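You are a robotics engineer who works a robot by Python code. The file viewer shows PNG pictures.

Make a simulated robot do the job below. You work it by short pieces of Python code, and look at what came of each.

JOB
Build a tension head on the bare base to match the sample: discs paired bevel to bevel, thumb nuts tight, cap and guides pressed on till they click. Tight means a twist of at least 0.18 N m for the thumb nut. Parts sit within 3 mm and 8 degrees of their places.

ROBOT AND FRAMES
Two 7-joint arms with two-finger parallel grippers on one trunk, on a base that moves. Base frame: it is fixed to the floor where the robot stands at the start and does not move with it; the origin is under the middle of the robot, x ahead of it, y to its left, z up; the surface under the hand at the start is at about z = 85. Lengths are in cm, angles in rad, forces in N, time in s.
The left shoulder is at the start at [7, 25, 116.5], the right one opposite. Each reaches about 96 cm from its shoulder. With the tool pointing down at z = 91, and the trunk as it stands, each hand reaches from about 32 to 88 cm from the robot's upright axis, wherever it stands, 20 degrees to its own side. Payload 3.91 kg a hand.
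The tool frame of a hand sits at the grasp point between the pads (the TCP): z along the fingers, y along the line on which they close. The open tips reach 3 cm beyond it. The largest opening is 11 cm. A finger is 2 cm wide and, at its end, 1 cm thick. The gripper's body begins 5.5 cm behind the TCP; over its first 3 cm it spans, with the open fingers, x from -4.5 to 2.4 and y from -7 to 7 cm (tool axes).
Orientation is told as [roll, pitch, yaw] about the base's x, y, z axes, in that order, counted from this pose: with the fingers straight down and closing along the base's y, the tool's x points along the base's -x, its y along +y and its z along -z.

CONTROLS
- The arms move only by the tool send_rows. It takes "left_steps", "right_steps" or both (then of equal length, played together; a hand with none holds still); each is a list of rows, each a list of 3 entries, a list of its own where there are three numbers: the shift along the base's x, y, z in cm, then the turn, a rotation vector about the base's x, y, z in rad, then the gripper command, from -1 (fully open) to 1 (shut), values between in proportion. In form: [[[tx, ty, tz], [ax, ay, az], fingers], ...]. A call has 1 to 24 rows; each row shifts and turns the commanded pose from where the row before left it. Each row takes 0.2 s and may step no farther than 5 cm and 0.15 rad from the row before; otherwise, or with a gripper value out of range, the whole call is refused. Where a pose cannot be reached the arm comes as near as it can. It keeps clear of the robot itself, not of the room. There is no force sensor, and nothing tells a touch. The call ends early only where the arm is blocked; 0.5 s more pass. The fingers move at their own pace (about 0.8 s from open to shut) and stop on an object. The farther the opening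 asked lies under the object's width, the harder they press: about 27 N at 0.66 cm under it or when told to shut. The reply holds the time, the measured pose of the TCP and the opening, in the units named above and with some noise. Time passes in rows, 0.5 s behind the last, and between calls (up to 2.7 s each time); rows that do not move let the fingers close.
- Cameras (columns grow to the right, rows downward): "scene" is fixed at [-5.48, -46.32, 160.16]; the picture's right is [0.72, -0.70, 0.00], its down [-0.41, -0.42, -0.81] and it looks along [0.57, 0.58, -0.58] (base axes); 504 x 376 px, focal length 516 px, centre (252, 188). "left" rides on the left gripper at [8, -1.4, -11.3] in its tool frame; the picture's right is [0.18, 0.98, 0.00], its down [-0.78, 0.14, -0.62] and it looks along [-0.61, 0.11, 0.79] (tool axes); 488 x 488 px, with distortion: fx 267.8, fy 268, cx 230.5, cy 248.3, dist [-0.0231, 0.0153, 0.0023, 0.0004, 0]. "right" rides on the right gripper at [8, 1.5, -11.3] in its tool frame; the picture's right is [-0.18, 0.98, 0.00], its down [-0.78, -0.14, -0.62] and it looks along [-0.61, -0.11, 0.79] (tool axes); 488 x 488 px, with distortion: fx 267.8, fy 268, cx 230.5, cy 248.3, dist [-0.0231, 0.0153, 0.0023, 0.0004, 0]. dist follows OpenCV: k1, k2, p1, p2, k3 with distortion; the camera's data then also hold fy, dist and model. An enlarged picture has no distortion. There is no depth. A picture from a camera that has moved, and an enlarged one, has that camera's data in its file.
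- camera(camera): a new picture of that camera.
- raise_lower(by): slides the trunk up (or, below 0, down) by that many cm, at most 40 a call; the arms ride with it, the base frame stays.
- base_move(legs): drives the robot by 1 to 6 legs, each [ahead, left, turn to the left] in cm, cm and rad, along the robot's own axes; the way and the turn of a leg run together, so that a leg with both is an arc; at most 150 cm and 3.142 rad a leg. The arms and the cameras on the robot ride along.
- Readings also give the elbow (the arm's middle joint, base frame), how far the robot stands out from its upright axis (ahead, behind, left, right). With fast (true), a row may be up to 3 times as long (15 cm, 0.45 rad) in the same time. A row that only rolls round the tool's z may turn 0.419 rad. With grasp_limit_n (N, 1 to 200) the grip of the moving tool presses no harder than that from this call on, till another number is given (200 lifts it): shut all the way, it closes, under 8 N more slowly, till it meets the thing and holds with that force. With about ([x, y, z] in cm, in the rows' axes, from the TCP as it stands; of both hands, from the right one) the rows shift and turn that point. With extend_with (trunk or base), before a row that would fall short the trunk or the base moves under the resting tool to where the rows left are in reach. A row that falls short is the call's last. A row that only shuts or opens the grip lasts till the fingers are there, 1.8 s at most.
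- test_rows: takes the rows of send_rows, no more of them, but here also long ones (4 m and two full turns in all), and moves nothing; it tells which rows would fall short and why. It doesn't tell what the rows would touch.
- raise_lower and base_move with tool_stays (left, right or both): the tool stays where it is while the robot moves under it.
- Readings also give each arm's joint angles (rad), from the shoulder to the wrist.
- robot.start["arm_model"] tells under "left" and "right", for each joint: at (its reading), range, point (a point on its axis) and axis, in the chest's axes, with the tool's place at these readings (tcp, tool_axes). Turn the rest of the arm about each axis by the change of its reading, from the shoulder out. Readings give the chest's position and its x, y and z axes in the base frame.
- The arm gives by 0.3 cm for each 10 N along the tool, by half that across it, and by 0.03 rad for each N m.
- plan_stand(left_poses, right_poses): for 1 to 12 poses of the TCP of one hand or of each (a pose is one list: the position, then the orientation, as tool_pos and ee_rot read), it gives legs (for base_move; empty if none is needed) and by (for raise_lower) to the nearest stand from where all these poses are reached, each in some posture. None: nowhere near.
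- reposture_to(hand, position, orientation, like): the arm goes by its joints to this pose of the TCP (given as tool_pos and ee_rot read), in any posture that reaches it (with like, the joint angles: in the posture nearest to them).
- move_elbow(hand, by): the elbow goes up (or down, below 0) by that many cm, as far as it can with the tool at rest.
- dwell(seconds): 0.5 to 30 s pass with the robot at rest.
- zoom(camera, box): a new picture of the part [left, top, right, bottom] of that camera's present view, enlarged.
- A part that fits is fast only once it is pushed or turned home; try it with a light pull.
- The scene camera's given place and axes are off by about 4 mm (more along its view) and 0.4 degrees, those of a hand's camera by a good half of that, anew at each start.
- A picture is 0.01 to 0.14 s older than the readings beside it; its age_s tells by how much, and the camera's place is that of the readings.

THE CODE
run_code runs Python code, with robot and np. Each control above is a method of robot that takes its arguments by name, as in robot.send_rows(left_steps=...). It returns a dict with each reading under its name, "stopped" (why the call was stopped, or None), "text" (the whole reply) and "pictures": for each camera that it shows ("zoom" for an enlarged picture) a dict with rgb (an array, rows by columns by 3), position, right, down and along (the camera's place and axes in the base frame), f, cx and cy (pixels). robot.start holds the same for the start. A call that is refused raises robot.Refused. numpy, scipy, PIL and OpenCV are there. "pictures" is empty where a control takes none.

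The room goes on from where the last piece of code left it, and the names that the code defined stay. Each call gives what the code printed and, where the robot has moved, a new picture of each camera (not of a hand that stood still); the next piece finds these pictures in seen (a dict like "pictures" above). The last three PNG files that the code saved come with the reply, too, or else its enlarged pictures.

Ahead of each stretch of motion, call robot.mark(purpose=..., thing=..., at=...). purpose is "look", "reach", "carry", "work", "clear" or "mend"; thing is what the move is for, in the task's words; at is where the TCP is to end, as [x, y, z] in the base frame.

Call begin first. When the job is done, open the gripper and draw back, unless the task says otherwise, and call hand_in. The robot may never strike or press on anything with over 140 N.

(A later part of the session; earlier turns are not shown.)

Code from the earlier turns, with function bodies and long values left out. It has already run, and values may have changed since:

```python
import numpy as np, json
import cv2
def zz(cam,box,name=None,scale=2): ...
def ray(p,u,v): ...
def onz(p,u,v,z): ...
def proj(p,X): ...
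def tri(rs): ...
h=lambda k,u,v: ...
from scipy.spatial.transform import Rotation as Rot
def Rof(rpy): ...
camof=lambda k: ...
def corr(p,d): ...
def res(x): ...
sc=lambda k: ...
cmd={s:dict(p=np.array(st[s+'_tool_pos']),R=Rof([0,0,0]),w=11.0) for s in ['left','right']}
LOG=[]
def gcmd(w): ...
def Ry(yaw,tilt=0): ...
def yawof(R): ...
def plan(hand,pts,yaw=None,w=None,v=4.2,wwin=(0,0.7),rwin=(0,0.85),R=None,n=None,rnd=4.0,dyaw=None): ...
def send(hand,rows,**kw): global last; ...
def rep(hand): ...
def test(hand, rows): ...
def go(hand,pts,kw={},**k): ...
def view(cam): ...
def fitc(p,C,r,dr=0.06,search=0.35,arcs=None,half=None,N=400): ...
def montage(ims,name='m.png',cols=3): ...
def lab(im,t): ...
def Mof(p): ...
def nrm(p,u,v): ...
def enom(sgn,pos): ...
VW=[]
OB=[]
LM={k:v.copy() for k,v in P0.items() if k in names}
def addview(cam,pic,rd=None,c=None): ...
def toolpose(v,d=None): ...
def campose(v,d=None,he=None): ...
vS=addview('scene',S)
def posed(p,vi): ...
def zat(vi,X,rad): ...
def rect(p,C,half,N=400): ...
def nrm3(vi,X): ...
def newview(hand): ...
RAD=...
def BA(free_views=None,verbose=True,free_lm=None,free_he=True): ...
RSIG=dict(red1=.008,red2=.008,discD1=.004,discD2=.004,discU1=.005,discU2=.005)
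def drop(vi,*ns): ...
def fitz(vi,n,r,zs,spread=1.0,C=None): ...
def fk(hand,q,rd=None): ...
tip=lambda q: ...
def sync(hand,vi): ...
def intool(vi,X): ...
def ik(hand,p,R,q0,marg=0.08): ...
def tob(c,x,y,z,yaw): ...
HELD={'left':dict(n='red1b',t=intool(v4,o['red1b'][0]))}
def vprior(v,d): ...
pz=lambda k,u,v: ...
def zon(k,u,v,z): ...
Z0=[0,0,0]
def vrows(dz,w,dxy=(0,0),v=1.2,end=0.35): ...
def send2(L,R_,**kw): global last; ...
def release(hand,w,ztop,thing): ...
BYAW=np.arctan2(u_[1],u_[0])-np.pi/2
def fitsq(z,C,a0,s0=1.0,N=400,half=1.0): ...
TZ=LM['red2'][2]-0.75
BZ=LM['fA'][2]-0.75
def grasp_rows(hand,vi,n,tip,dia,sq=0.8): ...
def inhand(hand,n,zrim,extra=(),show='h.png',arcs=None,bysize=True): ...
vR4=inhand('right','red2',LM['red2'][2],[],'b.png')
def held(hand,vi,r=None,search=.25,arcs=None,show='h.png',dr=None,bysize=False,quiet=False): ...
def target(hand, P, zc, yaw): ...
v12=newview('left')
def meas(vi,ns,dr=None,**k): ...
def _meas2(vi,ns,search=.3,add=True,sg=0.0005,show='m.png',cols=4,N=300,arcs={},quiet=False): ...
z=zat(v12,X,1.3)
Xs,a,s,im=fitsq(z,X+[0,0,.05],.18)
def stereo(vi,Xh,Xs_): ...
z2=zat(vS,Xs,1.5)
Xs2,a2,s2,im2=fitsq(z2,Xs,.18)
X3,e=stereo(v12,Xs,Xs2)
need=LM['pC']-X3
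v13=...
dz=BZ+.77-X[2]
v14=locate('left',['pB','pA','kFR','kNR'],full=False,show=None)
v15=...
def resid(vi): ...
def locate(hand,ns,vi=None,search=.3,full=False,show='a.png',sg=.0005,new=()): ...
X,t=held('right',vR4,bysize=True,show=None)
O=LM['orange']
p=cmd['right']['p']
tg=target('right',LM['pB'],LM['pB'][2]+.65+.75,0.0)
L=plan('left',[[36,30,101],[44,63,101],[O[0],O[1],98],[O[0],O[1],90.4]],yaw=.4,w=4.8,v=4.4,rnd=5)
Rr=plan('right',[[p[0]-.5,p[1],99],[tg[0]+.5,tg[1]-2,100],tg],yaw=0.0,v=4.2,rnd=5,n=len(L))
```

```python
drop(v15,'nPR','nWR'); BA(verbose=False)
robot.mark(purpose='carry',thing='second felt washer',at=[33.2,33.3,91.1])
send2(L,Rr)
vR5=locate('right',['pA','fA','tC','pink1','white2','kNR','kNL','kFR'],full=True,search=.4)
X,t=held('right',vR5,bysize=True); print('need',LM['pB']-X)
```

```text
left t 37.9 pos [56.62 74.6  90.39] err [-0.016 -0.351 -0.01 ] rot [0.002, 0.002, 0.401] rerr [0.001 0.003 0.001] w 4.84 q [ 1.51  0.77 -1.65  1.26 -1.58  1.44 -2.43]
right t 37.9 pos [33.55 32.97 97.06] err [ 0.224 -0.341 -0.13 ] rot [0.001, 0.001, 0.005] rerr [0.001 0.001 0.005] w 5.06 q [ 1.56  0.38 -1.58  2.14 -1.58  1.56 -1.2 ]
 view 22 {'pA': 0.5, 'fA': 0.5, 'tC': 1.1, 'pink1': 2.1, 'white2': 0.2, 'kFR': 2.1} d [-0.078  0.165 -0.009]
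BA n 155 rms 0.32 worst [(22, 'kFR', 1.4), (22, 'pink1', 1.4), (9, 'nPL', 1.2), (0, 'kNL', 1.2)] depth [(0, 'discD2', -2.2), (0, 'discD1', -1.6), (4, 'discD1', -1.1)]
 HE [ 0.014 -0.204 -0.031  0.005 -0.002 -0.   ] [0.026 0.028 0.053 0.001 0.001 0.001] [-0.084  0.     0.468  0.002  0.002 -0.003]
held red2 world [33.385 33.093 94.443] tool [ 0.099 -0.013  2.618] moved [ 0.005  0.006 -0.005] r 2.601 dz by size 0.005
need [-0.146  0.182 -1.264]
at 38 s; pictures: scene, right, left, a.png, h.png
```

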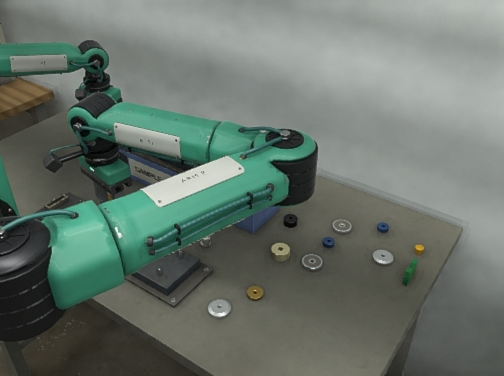

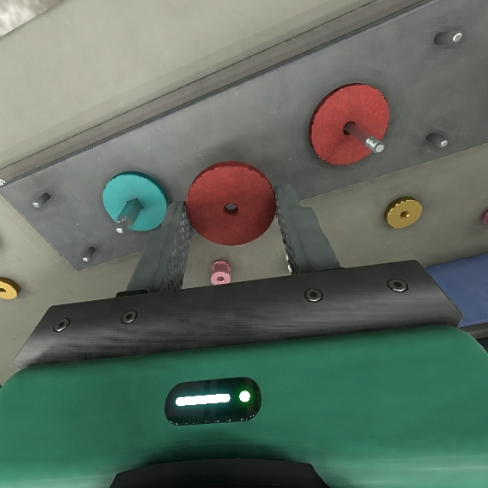

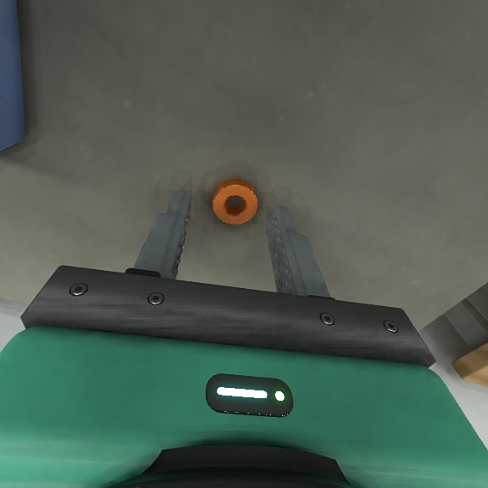

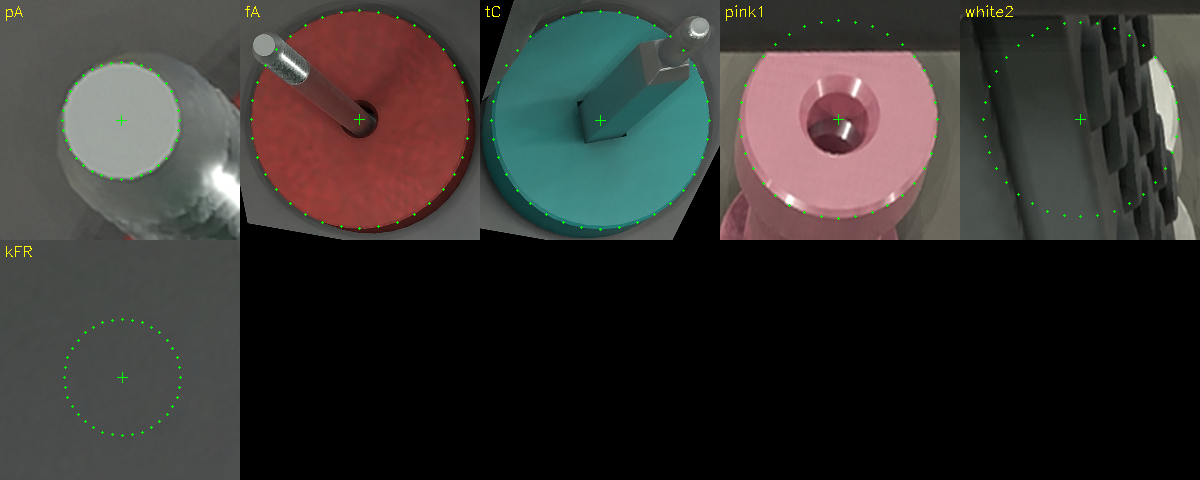

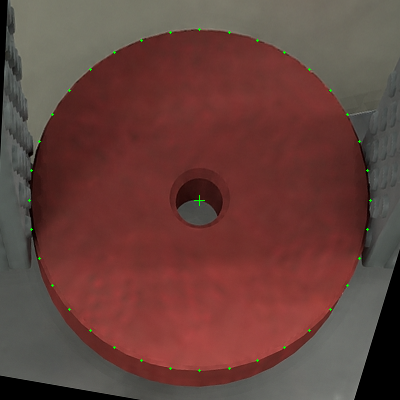

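```python
def hitbox(o,d,lo,hi,tmax):
    t1=(lo-o)/d; t2=(hi-o)/d; a=np.minimum(t1,t2).max(-1); b=np.maximum(t1,t2).min(-1); return (a<b)&(a<tmax)&(b>0)
def visible(vi,n,X=None,rr=None):
    v=VW[vi]; X=LM[n] if X is None else X; rr=RAD[n] if rr is None else rr; th=np.linspace(0,2*np.pi,12,endpoint=False); P=X+rr*np.stack([np.cos(th),np.sin(th),0*th],1)
    cp,M=campose(v); q=posed(v['pic'],vi); ok=((P-cp)@M[:,2]>1); uv=proj(q,P); ok&=(uv>2).all(1)&(uv<486).all(1)
    p,R=toolpose(v); o=R.T@(cp-p); d=(P-cp)@R+1e-9; w=v['w']/2
    for lo,hi in [((-1.1,w-.05,-6),(1.1,w+1.1,3.05)),((-1.1,-w-1.1,-6),(1.1,-w+.05,3.05)),((-1.1,w,-6),(1.1,w+1.8,.8)),((-1.1,-w-1.8,-6),(1.1,-w,.8)),((-4.5,-7,-9),(2.5,7,-5.3))]:
        ok&=~hitbox(o,d,np.array(lo,float),np.array(hi,float),1)
    H=HELD.get(v['cam'])
    if H:
        for zz_ in (H['t'][2],H['t'][2]+H.get('h',.8)):
            Q=o+d*((zz_-o[2])/d[:,2])[:,None]; ok&=np.linalg.norm(Q[:,:2]-H['t'][:2],axis=1)>H.get('R',RAD[H['n']])+.05
    Rb=Rot.from_euler('z',BYAW).as_matrix(); c0=np.array([31.82,13.8,0])
    if X[2]<BZ-.1: ok&=~hitbox(Rb.T@(cp-c0),(P-cp)@Rb+1e-9,np.array([0,0,80.]),np.array([9.8,40.2,BZ]),1)
    return ok.mean()
GONE={'red1','red1b','red2','teal'}; HELD['left']=None
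CAND=['pA','pB','fA','fB','tC','kNR','kNL','kFR','kFL','pink1','pink2','white1','white2','brass1','brass2','discU1','discU2','discD1','discD2','nut1','nut2','black','cream']
def auto(hand,vi=None,extra=(),maxd=32,**k):
    vi=newview(hand) if vi is None else vi; cp=campose(VW[vi])[0]
    ns=[n for n in CAND+list(extra) if n in LM and n not in GONE and np.linalg.norm(LM[n]-cp)<maxd and visible(vi,n)>(.9 if RAD[n]<.5 else .7)]
    return locate(hand,ns+[n for n in k.get('new',()) if n not in ns],vi=vi,**k)
drop(vR5,'kFR','white2','pink1'); RAD['brass1']=RAD['brass2']=1.6
auto('right',vR5,full=True)
X,t=held('right',vR5,bysize=True,show=None); need=LM['pB']-X; print('need',need)
def engage(hand,vi,need,depth,h,n=4):
    # h: rim to underside; goes on until the underside is depth under the tip
    sync(hand,vi); w=cmd[hand]['w']; dz=need[2]+h-depth
    return send(hand,[[[need[0],need[1],-.12],Z0,gcmd(w)]]+[[[0,0,(dz+.12)/n],Z0,gcmd(w)]]*n)
engage('right',vR5,need,.9,.75)
vR6=auto('right',show=None); X,t=held('right',vR6); print('off',LM['pB']-X)
```

```text
view 22 {'pA': 0.4, 'fA': 0.3, 'tC': 0.3, 'brass2': 1.0} d [-0.058  0.141 -0.006]
BA n 153 rms 0.29 worst [(9, 'nPL', 1.2), (0, 'kNL', 1.2), (2, 'discU2', 1.0), (0, 'nPL', 1.0)] depth [(0, 'discD2', -2.2), (0, 'discD1', -1.6), (4, 'discD1', -1.0)]
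 HE [ 0.015 -0.205 -0.032  0.004 -0.002 -0.   ] [0.026 0.028 0.053 0.001 0.001 0.001] [-0.072 -0.     0.468  0.002  0.001 -0.003]
held red2 world [33.382 33.096 94.434] tool [ 0.098 -0.012  2.62 ] moved [ 0.004  0.007 -0.003] r 2.601 dz by size 0.003
need [-0.144  0.175 -1.255]
right t 39.3 pos [33.2  33.28 96.41] err [-0.145 -0.002  0.761] rot [-0.002, -0.003, 0.001] rerr [-0.002 -0.003  0.001] w 5.06 q [ 1.55  0.36 -1.59  2.13 -1.6   1.56 -1.19]
 view 23 {'pA': 0.6, 'fA': 0.2, 'tC': 0.8, 'brass2': 0.4} d [ 0.055  0.111 -0.041]
held red2 world [33.17  33.375 93.746] tool [ 0.094 -0.014  2.623] moved [-0.     0.005 -0.   ] r 2.605 dz by size 0.028
off [ 0.068 -0.104 -0.566]
at 39 s; pictures: scene, right, a.png, h.png
```

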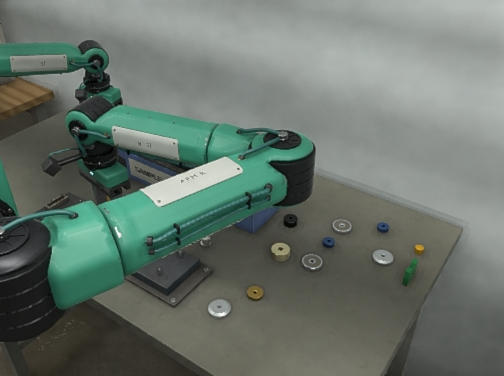

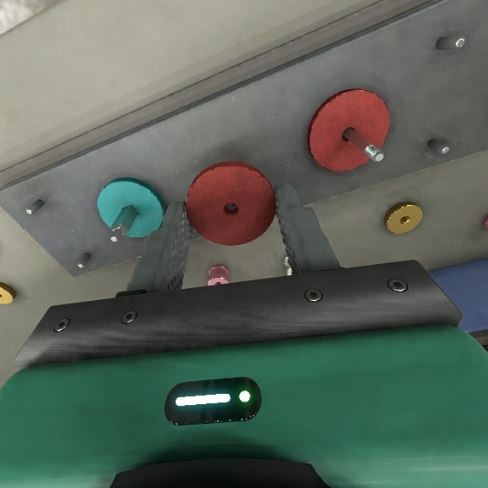

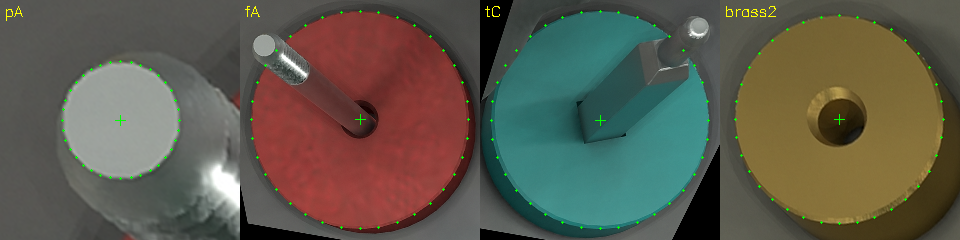

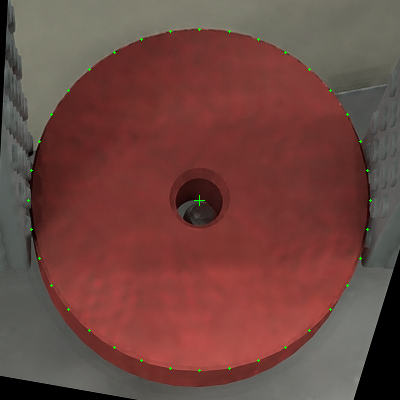

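```python
z=zat(vR6,X,0.9); im=rect(z,X+[0,0,.05],.7,500); k=500/1.4
cp=campose(VW[vR6])[0]
def draw(im,C0,P,r,col,half=.7):
    k=im.shape[0]/(2*half)
    for t in np.linspace(0,2*np.pi,48):
        Q=P+r*np.array([np.cos(t),np.sin(t),0]); Q=cp+(Q-cp)*(C0[2]-cp[2])/(Q[2]-cp[2])
        cv2.circle(im,(int(im.shape[0]/2-(Q[1]-C0[1])*k),int(im.shape[0]/2-(Q[0]-C0[0])*k)),1,col,-1)
draw(im,X+[0,0,.05],LM['pB'],.2,(0,255,0)); draw(im,X+[0,0,.05],X+[0,0,-.07],.33,(255,255,0))
z=zat(vR6,LM['pA']-[0,0,.6],1.0)
montage([im,z['rgb']],'a.png')
for l in LOG: print(l[0],l[1],l[2],l[4]-l[2])
```

```text
left 3.1 [ 49.64  13.67 100.  ] [-0.14  0.01  0.06]
left 5.1 [49.6  13.57 88.05] [-0.09  0.03  0.68]
left 6.4 [48.98 11.48 89.6 ] [-0.39 -0.11  0.23]
left 7.5 [48.92 11.42 88.02] [ 0.05 -0.12 -0.02]
left 8.1 [48.92 11.42 88.02] [ 0.08 -0.1  -0.02]
left 10.2 [ 48.   11.3 103. ] [-0.13 -0.01 -0.04]
left 14.1 [31.647 41.659 97.1  ] [-0.167 -0.029 -0.14 ]
left 16.1 [31.659 41.61  95.486] [ 0.001  0.06  -0.066]
left 17.4 [31.686 41.618 91.011] [ 0.094  0.042 -0.031]
left 19.3 [31.749 41.618 97.8  ] [-0.069  0.042 -0.11 ]
left 29.2 [34.648 24.823 96.402] [-0.068  0.307 -0.222]
left 30.7 [34.69  24.865 94.175] [ 0.08   0.045 -0.055]
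left 31.7 [34.623 24.852 91.097] [ 0.127 -0.062 -0.057]
left 33.4 [34.624 24.877 97.3  ] [0.126 0.143 0.06 ]
right 39.3 [33.345 33.282 95.649] [-0.145 -0.002  0.761]
at 39 s; pictures: a.png
```

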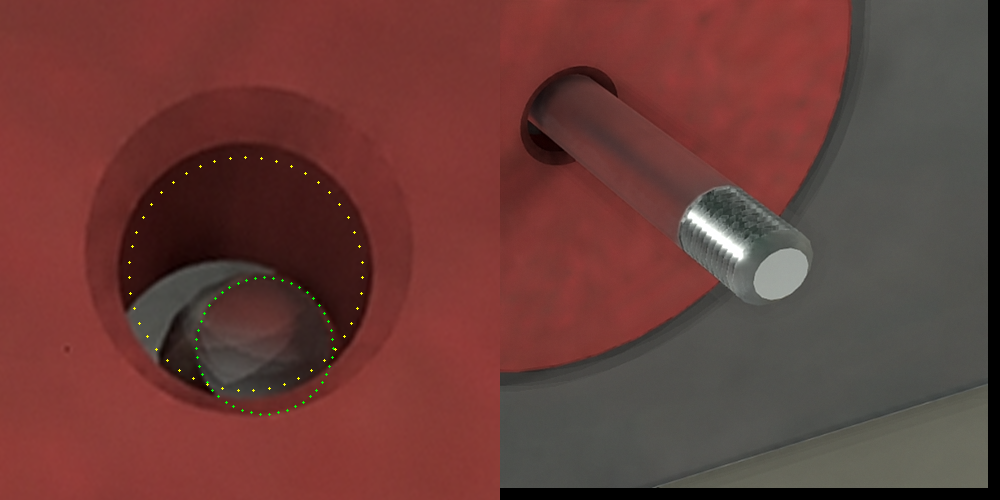

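```python
robot.mark(purpose='mend',thing='second felt washer',at=[33.3,33.3,96.6])
Xl=X.copy(); w=cmd['right']['w']
send('right',[[[0,0,.6],Z0,gcmd(w)],[[.068,-.104,.42],Z0,gcmd(w)]])
vR7=auto('right',show=None); X,t=held('right',vR7); print('off',LM['pB']-X,'moved',X-Xl)
```

```text
right t 40.0 pos [33.2  33.38 97.01] err [-0.213  0.202  0.341] rot [0.001, 0.004, 0.006] rerr [0.001 0.004 0.006] w 5.06 q [ 1.56  0.37 -1.58  2.13 -1.59  1.56 -1.19]
 view 24 {'pA': 0.6, 'fA': 0.2, 'tC': 0.8, 'brass2': 1.0} d [ 0.012 -0.003 -0.096]
held red2 world [33.105 33.368 94.292] tool [ 0.097 -0.012  2.623] moved [0.003 0.007 0.   ] r 2.600 dz by size 0.002
off [ 0.134 -0.097 -1.112] moved [-0.065 -0.007  0.546]
at 40 s; pictures: scene, right, h.png
```

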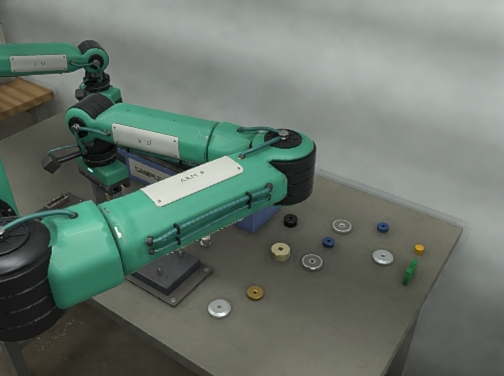

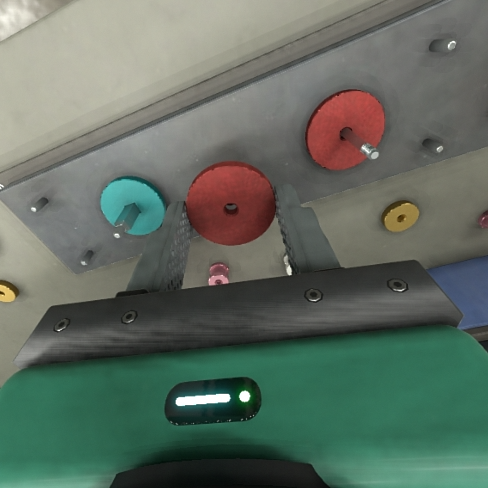

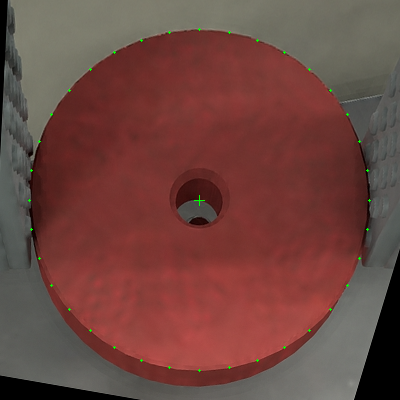

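```python
Xl=X.copy()
last=robot.dwell(seconds=1.0); rep('right'); rep('left')
vR8=auto('right',show=None); X,t=held('right',vR8,show=None); print('off',LM['pB']-X,'moved',X-Xl)
```

```text
right t 41.0 pos [33.23 33.36 96.98] err [-0.183  0.182  0.311] rot [0.001, 0.004, 0.006] rerr [0.001 0.004 0.006] w 5.06 q [ 1.56  0.37 -1.58  2.13 -1.59  1.56 -1.19]
left t 41.0 pos [56.62 74.64 90.36] err [-0.016 -0.311 -0.04 ] rot [0.002, 0.002, 0.401] rerr [0.001 0.003 0.001] w 4.84 q [ 1.51  0.77 -1.65  1.26 -1.58  1.44 -2.43]
 view 25 {'pA': 0.6, 'fA': 0.3, 'tC': 0.5, 'brass2': 0.9} d [ 0.001 -0.016 -0.082]
held red2 world [33.124 33.333 94.275] tool [ 0.097 -0.012  2.623] moved [0.003 0.006 0.   ] r 2.601 dz by size 0.003
off [ 0.114 -0.062 -1.096] moved [ 0.019 -0.035 -0.017]
at 41 s; pictures: scene, 416_zoom.png, 417_zoom.png, 418_zoom.png
```

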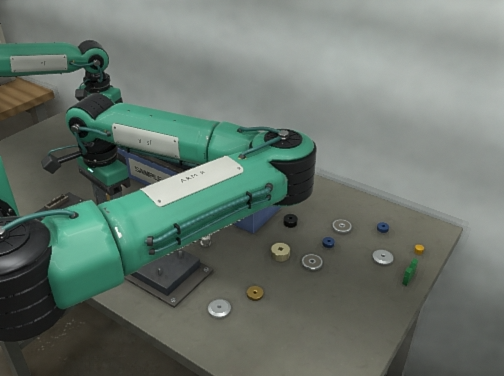

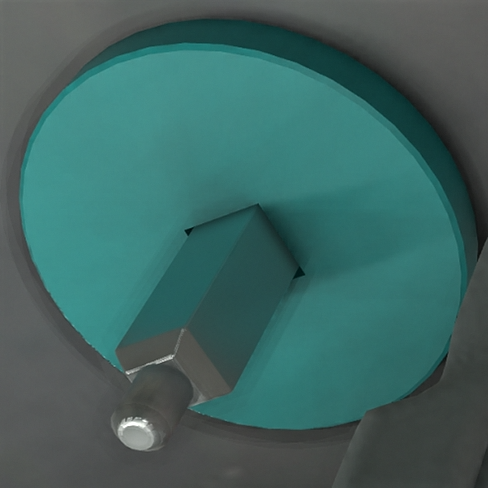

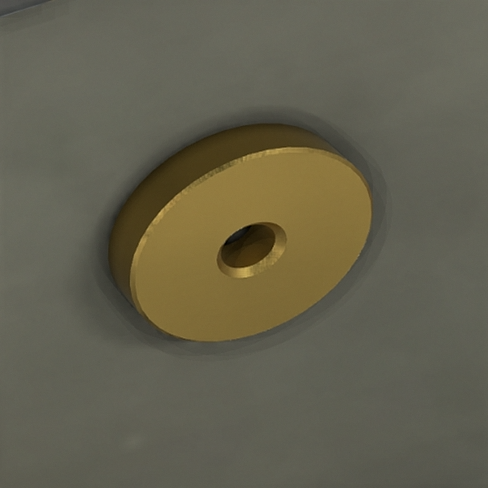

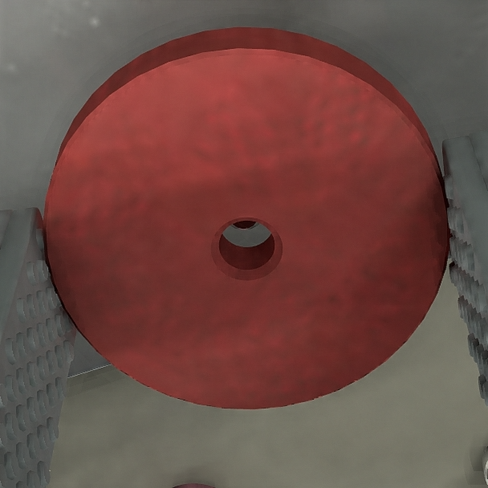

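```python
CORR=[]
def step(hand,P,X,dz,gain=1.0,**k):
    need=P-X; w=cmd[hand]['w']; c=np.array([need[0]*gain,need[1]*gain,dz])
    send(hand,[[(c*[1,1,.5]).tolist(),Z0,gcmd(w)],[[0,0,dz*.5],Z0,gcmd(w)]])
    vi=auto(hand,show=None); X2,t=held(hand,vi,show=None,quiet=True,**k); CORR.append((hand,c,X2-X))
    print('  asked',c,'got',X2-X,'off',P-X2,'slip',t-HELD[hand]['t']); return vi,X2
robot.mark(purpose='carry',thing='second felt washer',at=[33.3,33.3,91.1])
vR9,X=step('right',LM['pB'],X,-.22)
```

```text
right t 41.7 pos [33.37 33.15 96.68] err [-0.157  0.034  0.231] rot [0.001, 0.004, 0.006] rerr [0.001 0.004 0.006] w 5.06 q [ 1.56  0.37 -1.58  2.13 -1.59  1.56 -1.2 ]
 view 26 {'pA': 0.1, 'fA': 0.7, 'tC': 0.5, 'brass2': 0.7} d [ 0.021  0.059 -0.005]
  asked [ 0.114 -0.062 -0.22 ] got [ 0.162 -0.137 -0.222] off [-0.048  0.075 -0.873] slip [0.003 0.006 0.   ]
at 42 s; pictures: scene, 428_zoom.png, 429_zoom.png, 430_zoom.png
```

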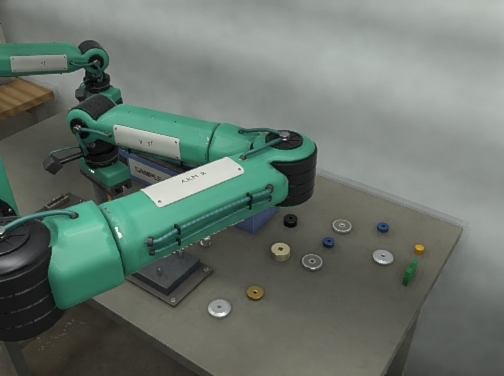

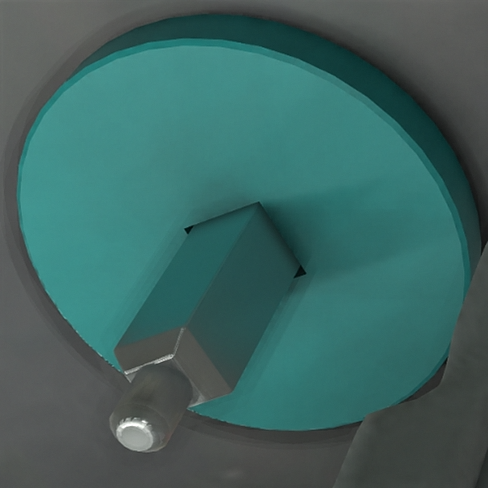

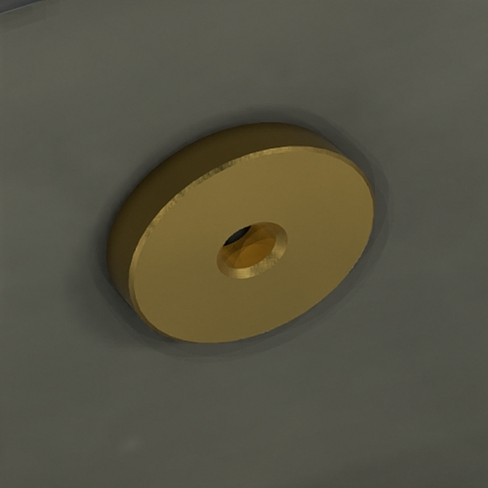

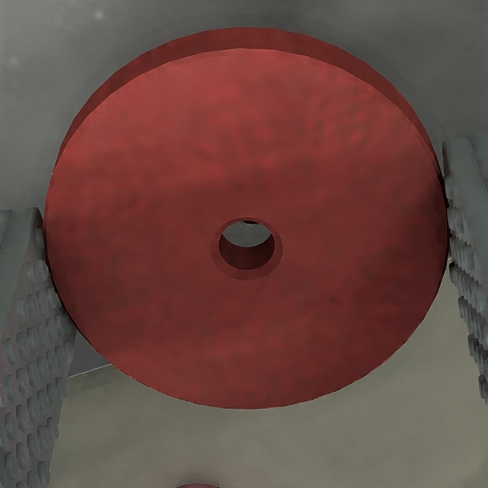

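```python
def engage(hand,vi,need,depth,h,n=3,gain=.6):
    sync(hand,vi); w=cmd[hand]['w']; dz=need[2]+h-depth
    return send(hand,[[[need[0]*gain,need[1]*gain,-.05],Z0,gcmd(w)]]+[[[0,0,(dz+.05)/n],Z0,gcmd(w)]]*n)
Xl=X.copy(); engage('right',vR9,LM['pB']-X,.85,.75,gain=.5)
vR10=auto('right',show=None); X,t=held('right',vR10); print('off',LM['pB']-X,'moved',X-Xl)
```

```text
right t 42.8 pos [33.31 33.2  95.75] err [-0.057 -0.046  0.048] rot [0.001, 0.004, 0.006] rerr [0.001 0.004 0.006] w 5.06 q [ 1.54  0.37 -1.6   2.13 -1.61  1.55 -1.2 ]
 view 27 {'pA': 0.1, 'fA': 0.3, 'tC': 0.2, 'brass2': 0.5} d [ 0.032  0.009 -0.03 ]
held red2 world [33.236 33.196 93.098] tool [ 0.097 -0.013  2.623] moved [0.002 0.006 0.   ] r 2.601 dz by size 0.005
off [0.002 0.076 0.082] moved [-0.05  -0.001 -0.955]
at 43 s; pictures: scene, right, h.png
```

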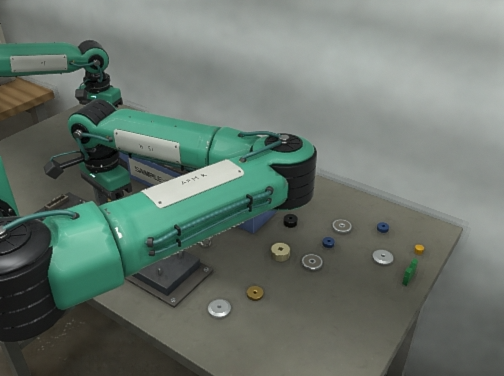

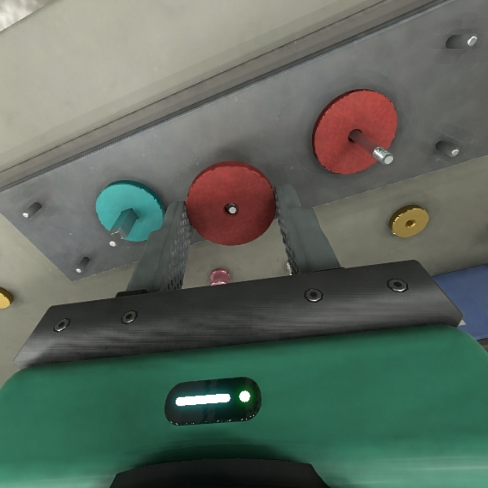

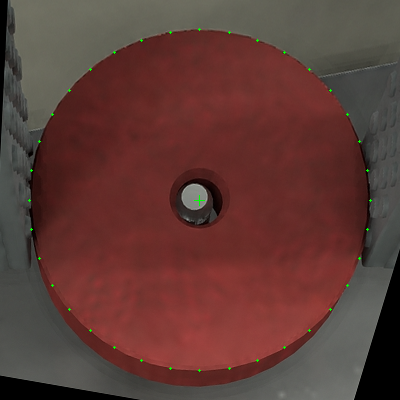

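```python
def seat(hand,vi,X,zrim,P=None,gap=.03):
    sync(hand,vi); d=(0,0) if P is None else np.clip((P-X)[:2]*.5,-.05,.05)
    send(hand,vrows(zrim+gap-X[2],cmd[hand]['w'],d))
    e=last[hand+'_tool_pos'][2]-cmd[hand]['p'][2]; return e
e=seat('right',vR10,X,BZ+.75,LM['pB'])
assert abs(e)<.25
release('right',6.3,97.8,'second felt washer'); HELD['right']=None
LM['fB']=np.r_[LM['pB'][:2],BZ+.75]; RAD['fB']=2.6; RSIG['fB']=.008
vR11=auto('right',new=['fB'],full=True); print(LM['fB'],LM['fA'])
assert abs(LM['fB'][2]-LM['fA'][2])<.1
def hover(hand,n,via,yaw,w,h,thing,clear=1.3,v=4.2,**k):
    P=LM[n]; robot.mark(purpose='reach',thing=thing,at=[round(float(P[0]),1),round(float(P[1]),1),round(TZ+3.2,1)])
    return go(hand,via+[[P[0],P[1],TZ+h+clear+3+6],[P[0],P[1],TZ+h+clear+3]],yaw=yaw,w=w,v=v,rnd=5,**k)
sync('right',vR11)
hover('right','discU1',[[33.8,28,99]],0.0,5.8,.9,'bevel-up disc')
vR12=auto('right',search=.5,show='a.png'); print(toolpose(VW[vR12])[0],LM['discU1'])
```

```text
right t 44.1 pos [33.43 33.3  91.05] err [ 0.087  0.053 -0.11 ] rot [0.001, 0.006, 0.006] rerr [0.001 0.006 0.006] w 5.06 q [ 1.49  0.36 -1.68  2.12 -1.7   1.49 -1.2 ]
right t 45.8 pos [33.4  33.24 97.89] err [ 0.057 -0.007  0.09 ] rot [-0.001, 0.006, 0.006] rerr [-0.001  0.006  0.006] w 6.3 q [ 1.58  0.37 -1.57  2.13 -1.56  1.57 -1.2 ]
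 view 28 {'pA': 0.1, 'pB': 0.8, 'fA': 0.2, 'tC': 0.7, 'brass2': 1.0} d [ 0.002  0.027 -0.035]
fB d [0.066 0.005 0.   ] r 2.598
BA n 179 rms 0.29 worst [(9, 'nPL', 1.3), (0, 'kNL', 1.1), (2, 'discU2', 1.0), (0, 'nPL', 1.0)] depth [(0, 'discD2', -2.2), (0, 'discD1', -1.6), (4, 'discD1', -1.1)]
 HE [ 0.005 -0.199 -0.045  0.005 -0.001 -0.   ] [0.025 0.027 0.051 0.001 0.001 0.001] [-0.07   0.003  0.466  0.002  0.001 -0.003]
[33.297 33.261 88.518] [31.738 41.606 88.538]
right t 49.0 pos [37.24  4.89 89.73] err [ 0.123  0.005 -0.212] rot [0.003, 0.004, 0.006] rerr [0.003 0.004 0.006] w 5.78 q [ 1.41  1.23 -1.65  2.37 -1.78  1.44 -1.81]
 view 29 {'kNR': 0.9, 'kFR': 0.8, 'discU1': 1.4} d [ 0.016 -0.067  0.018]
[37.256  4.823 89.748] [37.117  4.885 85.661]
at 49 s; pictures: scene, right, n.png, a.png
```

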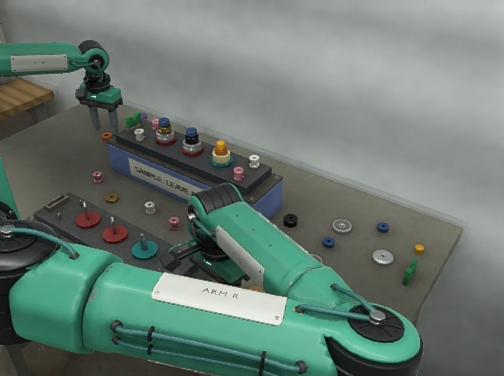

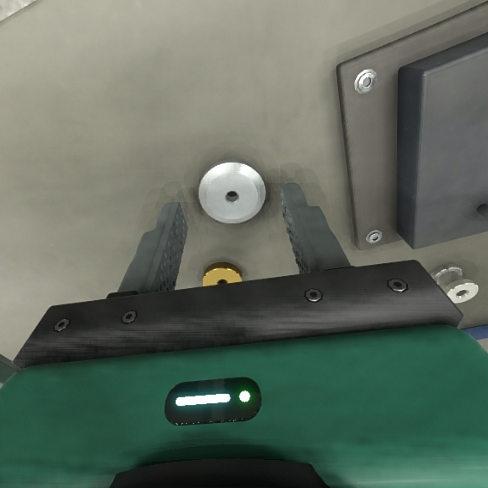

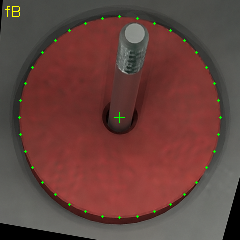

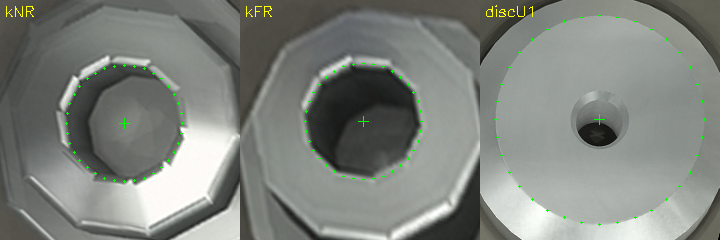

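```python
TZ=LM['discD1'][2]-.9; BZ=LM['fA'][2]-.77; print(TZ,BZ)
def pick(hand,vi,n,tip,dia,h,R=None,sq=.8,bysize=False,arcs=None):
    send(hand,grasp_rows(hand,vi,n,tip,dia,sq)); GONE.add(n)
    v=auto(hand,show=None) if False else newview(hand)
    cp=campose(VW[v])[0]; HELD[hand]=dict(n=n,t=np.array([0,0,3+tip-(LM[n][2]-TZ)]),h=h,R=R or dia/2)
    ns=[m for m in CAND if m in LM and m not in GONE and np.linalg.norm(LM[m]-cp)<32 and visible(v,m)>(.9 if RAD[m]<.5 else .7)]
    if ns: locate(hand,ns,vi=v,show=None)
    else: BA(free_views=[v],free_lm=[],free_he=False,verbose=False)
    p,Rr=toolpose(VW[v]); HELD[hand]['t']=Rr.T@(np.r_[p[:2],LM[n][2]]-p)
    X,t=held(hand,v,search=.35,bysize=bysize,arcs=arcs); HELD[hand]['t']=t; sync(hand,v)
    ok=dia-.4<last[hand+'_width']<dia+.05
    print('grip ok',ok,'tips over table %.2f'%(p[2]-3-TZ)); assert ok
    return v
def carry(hand,P,yaw,thing,zend,via=(),clear=.75,zs=99.5,v=4.2,bias=(0,0,0),**k):
    H=HELD[hand]; tg=target(hand,P,P[2]+clear+H['h'],yaw)+bias; p=cmd[hand]['p']; d=(p-tg)[:2]; d/=np.linalg.norm(d)
    robot.mark(purpose='carry',thing=thing,at=[round(float(tg[0]),1),round(float(tg[1]),1),round(float(zend+H['t'][2]),1)])
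    go(hand,[[p[0],p[1],zs]]+list(via)+[[tg[0]+d[0]*.3,tg[1]+d[1]*.3,max(zs,tg[2]+3)],tg],yaw=yaw,v=v,rnd=5,rwin=(.15,.8),**k)
v=pick('right',vR12,'discU1',.12,4.2,.9,bysize=True)
carry('right',LM['pA'],0.0,'bevel-up disc',BZ+1.7)
vv=auto('right'); X,t=held('right',vv,bysize=True); print('off',LM['pA']-X)
```

```text
84.75662934504582 87.76796709855388
right t 50.6 pos [37.08  5.04 87.93] err [-0.037  0.155  0.053] rot [-0.001, 0.001, 0.006] rerr [-0.001  0.001  0.006] w 4.09 q [ 1.42  1.22 -1.71  2.37 -1.82  1.41 -1.79]
 view 30 {'kNR': 0.1} d [-0.089 -0.021  0.028]
held discU1 world [37.149  5.011 85.638] tool [-0.159 -0.007  2.32 ] moved [-0.157 -0.008  0.023] r 1.597 dz by size -0.023
grip ok True tips over table 0.20
right t 54.5 pos [31.39 41.42 97.33] err [-0.136 -0.214  0.167] rot [-0.001, 0.003, 0.006] rerr [-0.001  0.003  0.006] w 4.09 q [ 1.6   0.14 -1.59  1.97 -1.55  1.55 -1.13]
 view 31 {'pB': 0.1, 'fB': 0.7, 'tC': 0.6, 'kNL': 0.2} d [ 0.058  0.022 -0.017]
held discU1 world [31.612 41.433 94.989] tool [-0.168 -0.007  2.324] moved [-0.009 -0.     0.004] r 1.600 dz by size -0.004
off [ 0.073  0.195 -1.796]
at 55 s; pictures: scene, right, a.png, h.png
```

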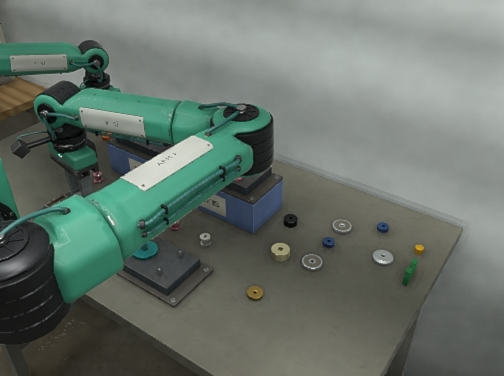

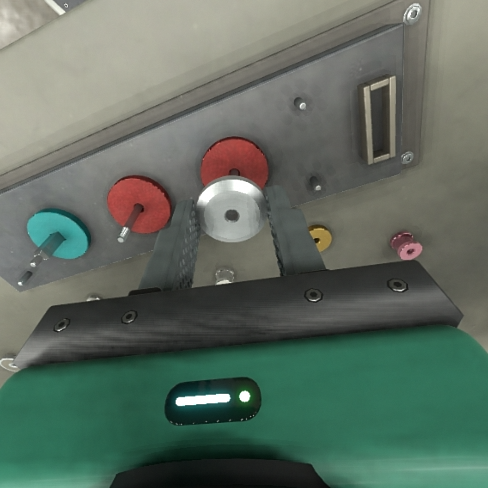

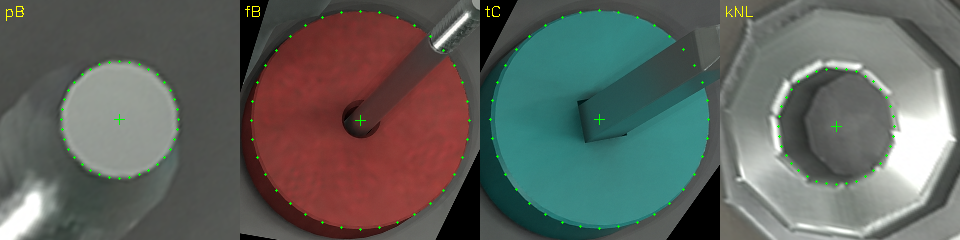

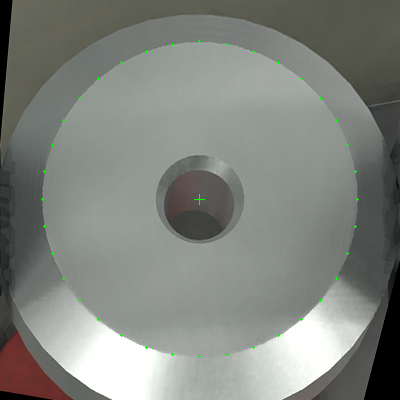

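```python
_auto=auto
def auto(hand,vi=None,maxd=38,**k): return _auto(hand,vi,maxd=maxd,**k)
def thread(hand,vi,X,P,depth=.8,tol=.1,**k):
    h=HELD[hand]['h']
    for i in range(3):
        gap=X[2]-h-P[2]; off=np.linalg.norm((P-X)[:2])
        if off<(tol if i else .04): break
        vi,X=step(hand,P,X,-max(0.04,gap-.25),gain=.8 if i==0 else .6,**k)
    else:
        if np.linalg.norm((P-X)[:2])>tol: print('not centred'); return vi,X,False
    Xl=X.copy(); engage(hand,vi,P-X,depth,h,gain=.5)
    vi=auto(hand,show=None); X,t=held(hand,vi,**k); short=X[2]-h+depth-P[2]
    print('off',P-X,'short %.2f'%short); ok=short<.25 and np.linalg.norm(t-HELD[hand]['t'])<.12
    return vi,X,ok
vv,X,ok=thread('right',vv,X,LM['pA']); print(ok)
```

```text
right t 55.2 pos [31.68 41.71 96.67] err [ 0.096 -0.08   0.153] rot [-0.003, 0.003, 0.006] rerr [-0.003  0.003  0.006] w 4.09 q [ 1.59  0.14 -1.6   1.96 -1.56  1.54 -1.14]
 view 32 {'pB': 0.7, 'fB': 0.8, 'tC': 0.2, 'kNL': 0.1} d [-0.149 -0.01  -0.066]
  asked [ 0.058  0.156 -0.646] got [ 0.078  0.257 -0.705] off [-0.005 -0.062 -1.091] slip [-0.006 -0.    -0.   ]
right t 56.3 pos [31.6  41.52 95.72] err [ 0.072 -0.149  0.107] rot [-0.003, 0.003, 0.006] rerr [-0.003  0.003  0.006] w 4.09 q [ 1.58  0.14 -1.61  1.96 -1.58  1.53 -1.14]
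 view 33 {'pB': 0.7, 'fB': 1.0, 'tC': 0.1, 'kNL': 0.2} d [-0.119  0.078 -0.017]
held discU1 world [31.643 41.587 93.383] tool [-0.166 -0.007  2.32 ] moved [-0.007 -0.    -0.   ] r 1.600 dz by size -0.004
off [ 0.042  0.041 -0.19 ] short 0.09
True
at 56 s; pictures: scene, right, h.png
```

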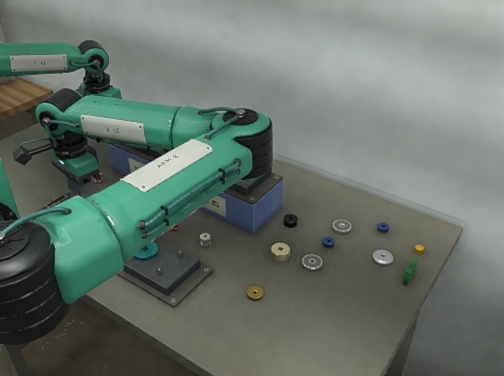

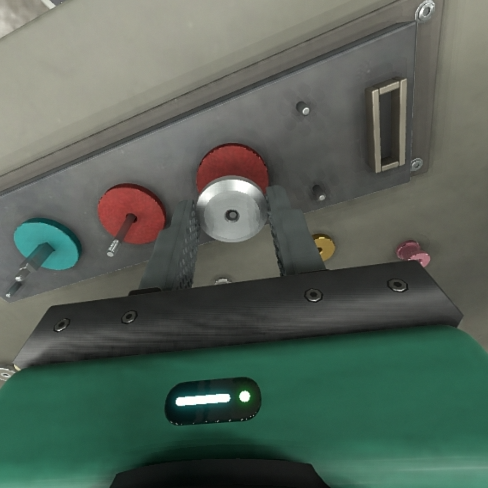

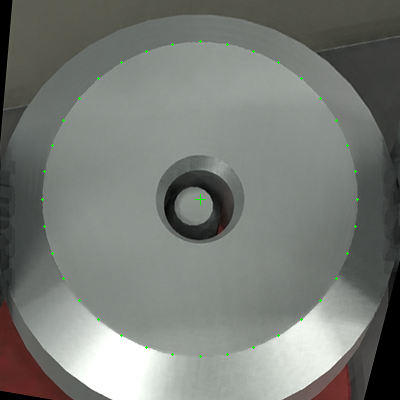

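```python
def finish(hand,vi,X,P,zrim,name,rad,w,thing,ztop=97.8,hide=(),rs=None,gap=.03):
    e=seat(hand,vi,X,zrim,P,gap); assert abs(e)<.3, e
    release(hand,w,ztop,thing); HELD[hand]=None
    LM[name]=np.r_[P[:2],zrim]; RAD[name]=rad
    if rs: RSIG[name]=rs
    for n in hide: GONE.add(n)
    v=auto(hand,new=[name]); print('placed',name,LM[name],'vs',np.r_[P[:2],zrim]); sync(hand,v); CAND.append(name); return v
v=finish('right',vv,X,LM['pA'],BZ+1.7,'uA',1.6,5.4,'bevel-up disc',rs=.005)
assert abs(LM['uA'][2]-BZ-1.7)<.15
hover('right','discU2',[[34,36,100],[48,10,100]],-.7,5.6,.9,'second bevel-up disc')
vv=auto('right',search=.5); print(toolpose(VW[vv])[0],LM['discU2'])
```

```text
right t 57.6 pos [31.69 41.7  91.77] err [ 0.188  0.082 -0.048] rot [-0.003, 0.003, 0.006] rerr [-0.003  0.003  0.006] w 4.09 q [ 1.53  0.14 -1.67  1.95 -1.65  1.49 -1.14]
right t 59.3 pos [31.81 41.67 97.57] err [ 0.308  0.052 -0.23 ] rot [-0.004, 0.002, 0.006] rerr [-0.004  0.002  0.006] w 5.38 q [ 1.6   0.14 -1.6   1.96 -1.55  1.54 -1.14]
 view 34 {'pA': 0.2, 'pB': 0.2, 'fA': 0.4, 'fB': 0.6, 'tC': 0.6, 'kNL': 0.4} d [-0.141  0.064  0.061]
uA d [0.045 0.039 0.   ] r 1.600
placed uA [31.729 41.666 89.47 ] vs [31.685 41.628 89.468]
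right t 64.4 pos [70.57 -8.56 89.93] err [-0.032  0.199 -0.027] rot [-0.002, -0.001, -0.698] rerr [-0.002  0.001  0.002] w 5.57 q [ 1.46  0.92 -1.59  1.17 -1.6   1.44 -2.01]
 view 35 {'discU2': 0.1, 'discD2': 0.4, 'nut2': 0.8} d [0.109 0.056 0.01 ]
[70.679 -8.504 89.94 ] [70.602 -8.759 85.659]
at 64 s; pictures: scene, right, n.png, a.png
```

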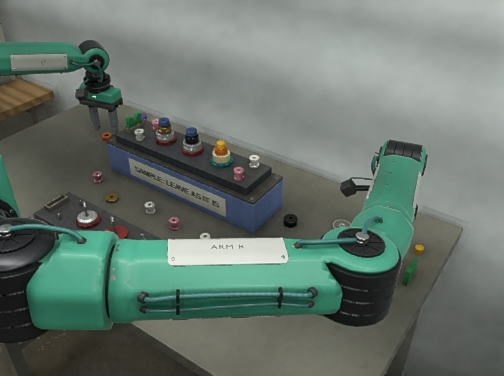

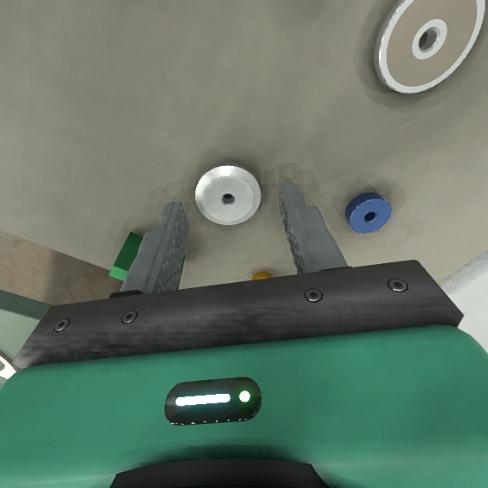

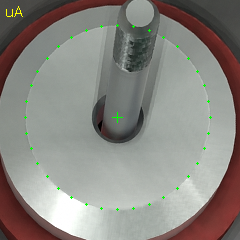

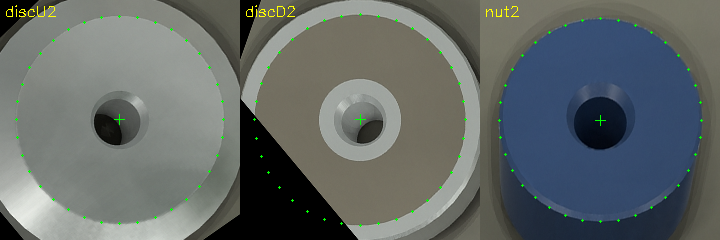

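```python
def thread(hand,vi,X,P,depth=.8,tol=.1,**k):
    h=HELD[hand]['h']
    for i in range(3):
        gap=X[2]-h-P[2]; off=np.linalg.norm((P-X)[:2])
        if i and off<tol: break
        vi,X=step(hand,P,X,-max(0.04,gap-.25),gain=.7 if i==0 else .6,**k)
    if np.linalg.norm((P-X)[:2])>tol: print('not centred'); return vi,X,False
    engage(hand,vi,P-X,depth,h,gain=.5)
    vi=auto(hand,show=None); X,t=held(hand,vi,**k); short=X[2]-h+depth-P[2]
    print('off',P-X,'short %.2f'%short); ok=short<.25 and np.linalg.norm(t-HELD[hand]['t'])<.12
    return vi,X,ok
def check(hand,P,**k):
    vi=auto(hand); X,t=held(hand,vi,**k); print('off',P-X)
    assert np.linalg.norm(t-HELD[hand]['t'])<.15 and np.linalg.norm((P-X)[:2])<.6
    HELD[hand]['t']=t; return vi,X
v=pick('right',vv,'discU2',.1,4.2,.9,bysize=True)
carry('right',LM['pB'],0.0,'second bevel-up disc',BZ+1.7,via=[[48,10,100]])
vv,X=check('right',LM['pB'],bysize=True)
vv,X,ok=thread('right',vv,X,LM['pB']); print(ok)
```

```text
right t 66.0 pos [70.63 -8.92 88.05] err [ 0.028 -0.161  0.193] rot [-0.004, 0.001, -0.698] rerr [-0.002  0.003  0.002] w 4.12 q [ 1.43  0.92 -1.59  1.15 -1.6   1.41 -2.02]
 view 36 {'nut2': 0.2} d [-0.023  0.024 -0.025]
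held discU2 world [70.512 -8.838 85.69 ] tool [ 0.109 -0.01   2.335] moved [ 0.11  -0.016 -0.031] r 1.604 dz by size 0.031
grip ok True tips over table 0.27
right t 71.0 pos [33.13 33.07 97.25] err [-0.216 -0.2    0.078] rot [-0.005, 0.0, -0.002] rerr [-0.005  0.    -0.002] w 4.08 q [ 1.61  0.37 -1.6   2.14 -1.55  1.54 -1.18]
 view 37 {'pA': 0.3, 'fA': 0.2, 'tC': 0.3, 'brass2': 0.3, 'uA': 0.7} d [-0.008  0.086  0.055]
held discU2 world [33.012 33.139 94.975] tool [ 0.11  -0.009  2.33 ] moved [ 0.001  0.001 -0.005] r 1.601 dz by size 0.005
off [ 0.226  0.122 -1.788]
right t 71.9 pos [33.3  33.2  96.45] err [-0.204 -0.155 -0.084] rot [-0.005, 0.0, -0.002] rerr [-0.005  0.    -0.002] w 4.08 q [ 1.6   0.37 -1.61  2.14 -1.57  1.54 -1.18]
 view 38 {'pA': 0.6, 'fA': 0.2, 'tC': 0.3, 'brass2': 0.3, 'uA': 1.1} d [0.003 0.03  0.015]
  asked [ 0.158  0.085 -0.638] got [ 0.18   0.073 -0.841] off [ 0.045  0.049 -0.948] slip [-0.001 -0.    -0.   ]
right t 73.2 pos [33.53 33.17 95.58] err [ 0.204 -0.084 -0.037] rot [-0.006, 0.0, -0.002] rerr [-0.006  0.    -0.002] w 4.08 q [ 1.58  0.36 -1.62  2.13 -1.59  1.53 -1.19]
 view 39 {'pA': 0.2, 'fA': 0.6, 'tC': 0.6, 'brass2': 0.7, 'uA': 1.2} d [-0.145  0.09  -0.008]
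held discU2 world [33.275 33.24  93.242] tool [ 0.109 -0.01   2.33 ] moved [-0.001 -0.001  0.   ] r 1.601 dz by size 0.004
off [-0.038  0.02  -0.055] short -0.04
True
at 73 s; pictures: scene, right, a.png, h.png
```

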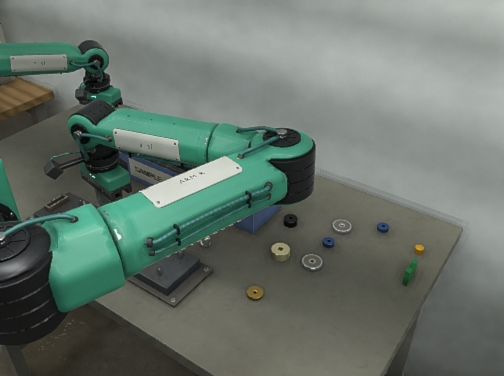

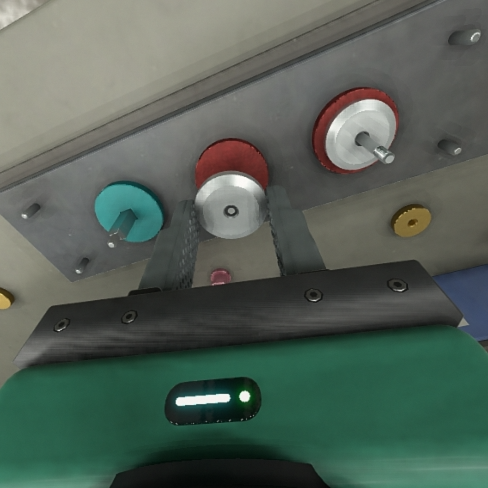

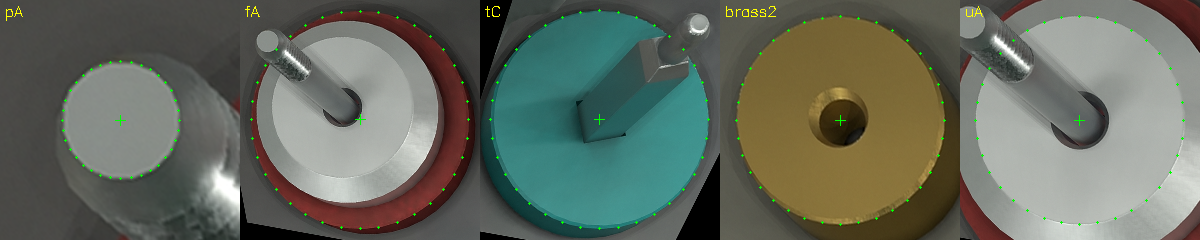

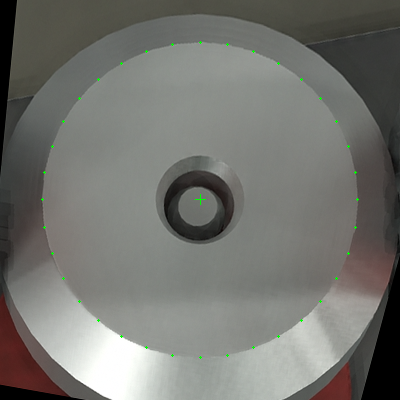

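```python
v=finish('right',vv,X,LM['pB'],BZ+1.7,'uB',1.6,5.4,'second bevel-up disc',rs=.005)
assert abs(LM['uB'][2]-BZ-1.7)<.15
hover('right','discD1',[[35.5,27,100],[48,10,99.5]],-.3,5.6,.9,'bevel-down disc')
vv=auto('right',search=.5); print(toolpose(VW[vv])[0],LM['discD1'])
```

```text
right t 74.4 pos [33.45 33.33 91.8 ] err [ 0.084  0.059 -0.028] rot [-0.008, 0.002, -0.005] rerr [-0.008  0.002 -0.005] w 4.08 q [ 1.53  0.36 -1.68  2.12 -1.67  1.5  -1.18]
right t 76.1 pos [33.22 33.49 98.  ] err [-0.146  0.219  0.2  ] rot [-0.002, 0.006, -0.003] rerr [-0.002  0.006 -0.003] w 5.41 q [ 1.62  0.36 -1.59  2.13 -1.53  1.55 -1.19]
 view 40 {'pA': 0.2, 'pB': 0.3, 'fA': 0.2, 'fB': 0.1, 'tC': 0.2, 'brass2': 0.5, 'uA': 1.1} d [ 0.003 -0.108  0.022]
uB d [-0.003  0.057  0.   ] r 1.603
placed uB [33.221 33.319 89.501] vs [33.237 33.26  89.468]
right t 79.9 pos [58.93  0.45 89.73] err [ 0.146 -0.103 -0.227] rot [-0.001, 0.004, -0.3] rerr [0.    0.004 0.   ] w 5.57 q [ 1.47  1.04 -1.64  1.7  -1.64  1.43 -2.  ]
 view 41 {'discD1': 1.2, 'black': 1.5, 'cream': 2.1} d [ 0.035  0.057 -0.1  ]
[58.965  0.507 89.63 ] [58.784  0.553 85.657]
at 80 s; pictures: scene, right, n.png, a.png
```

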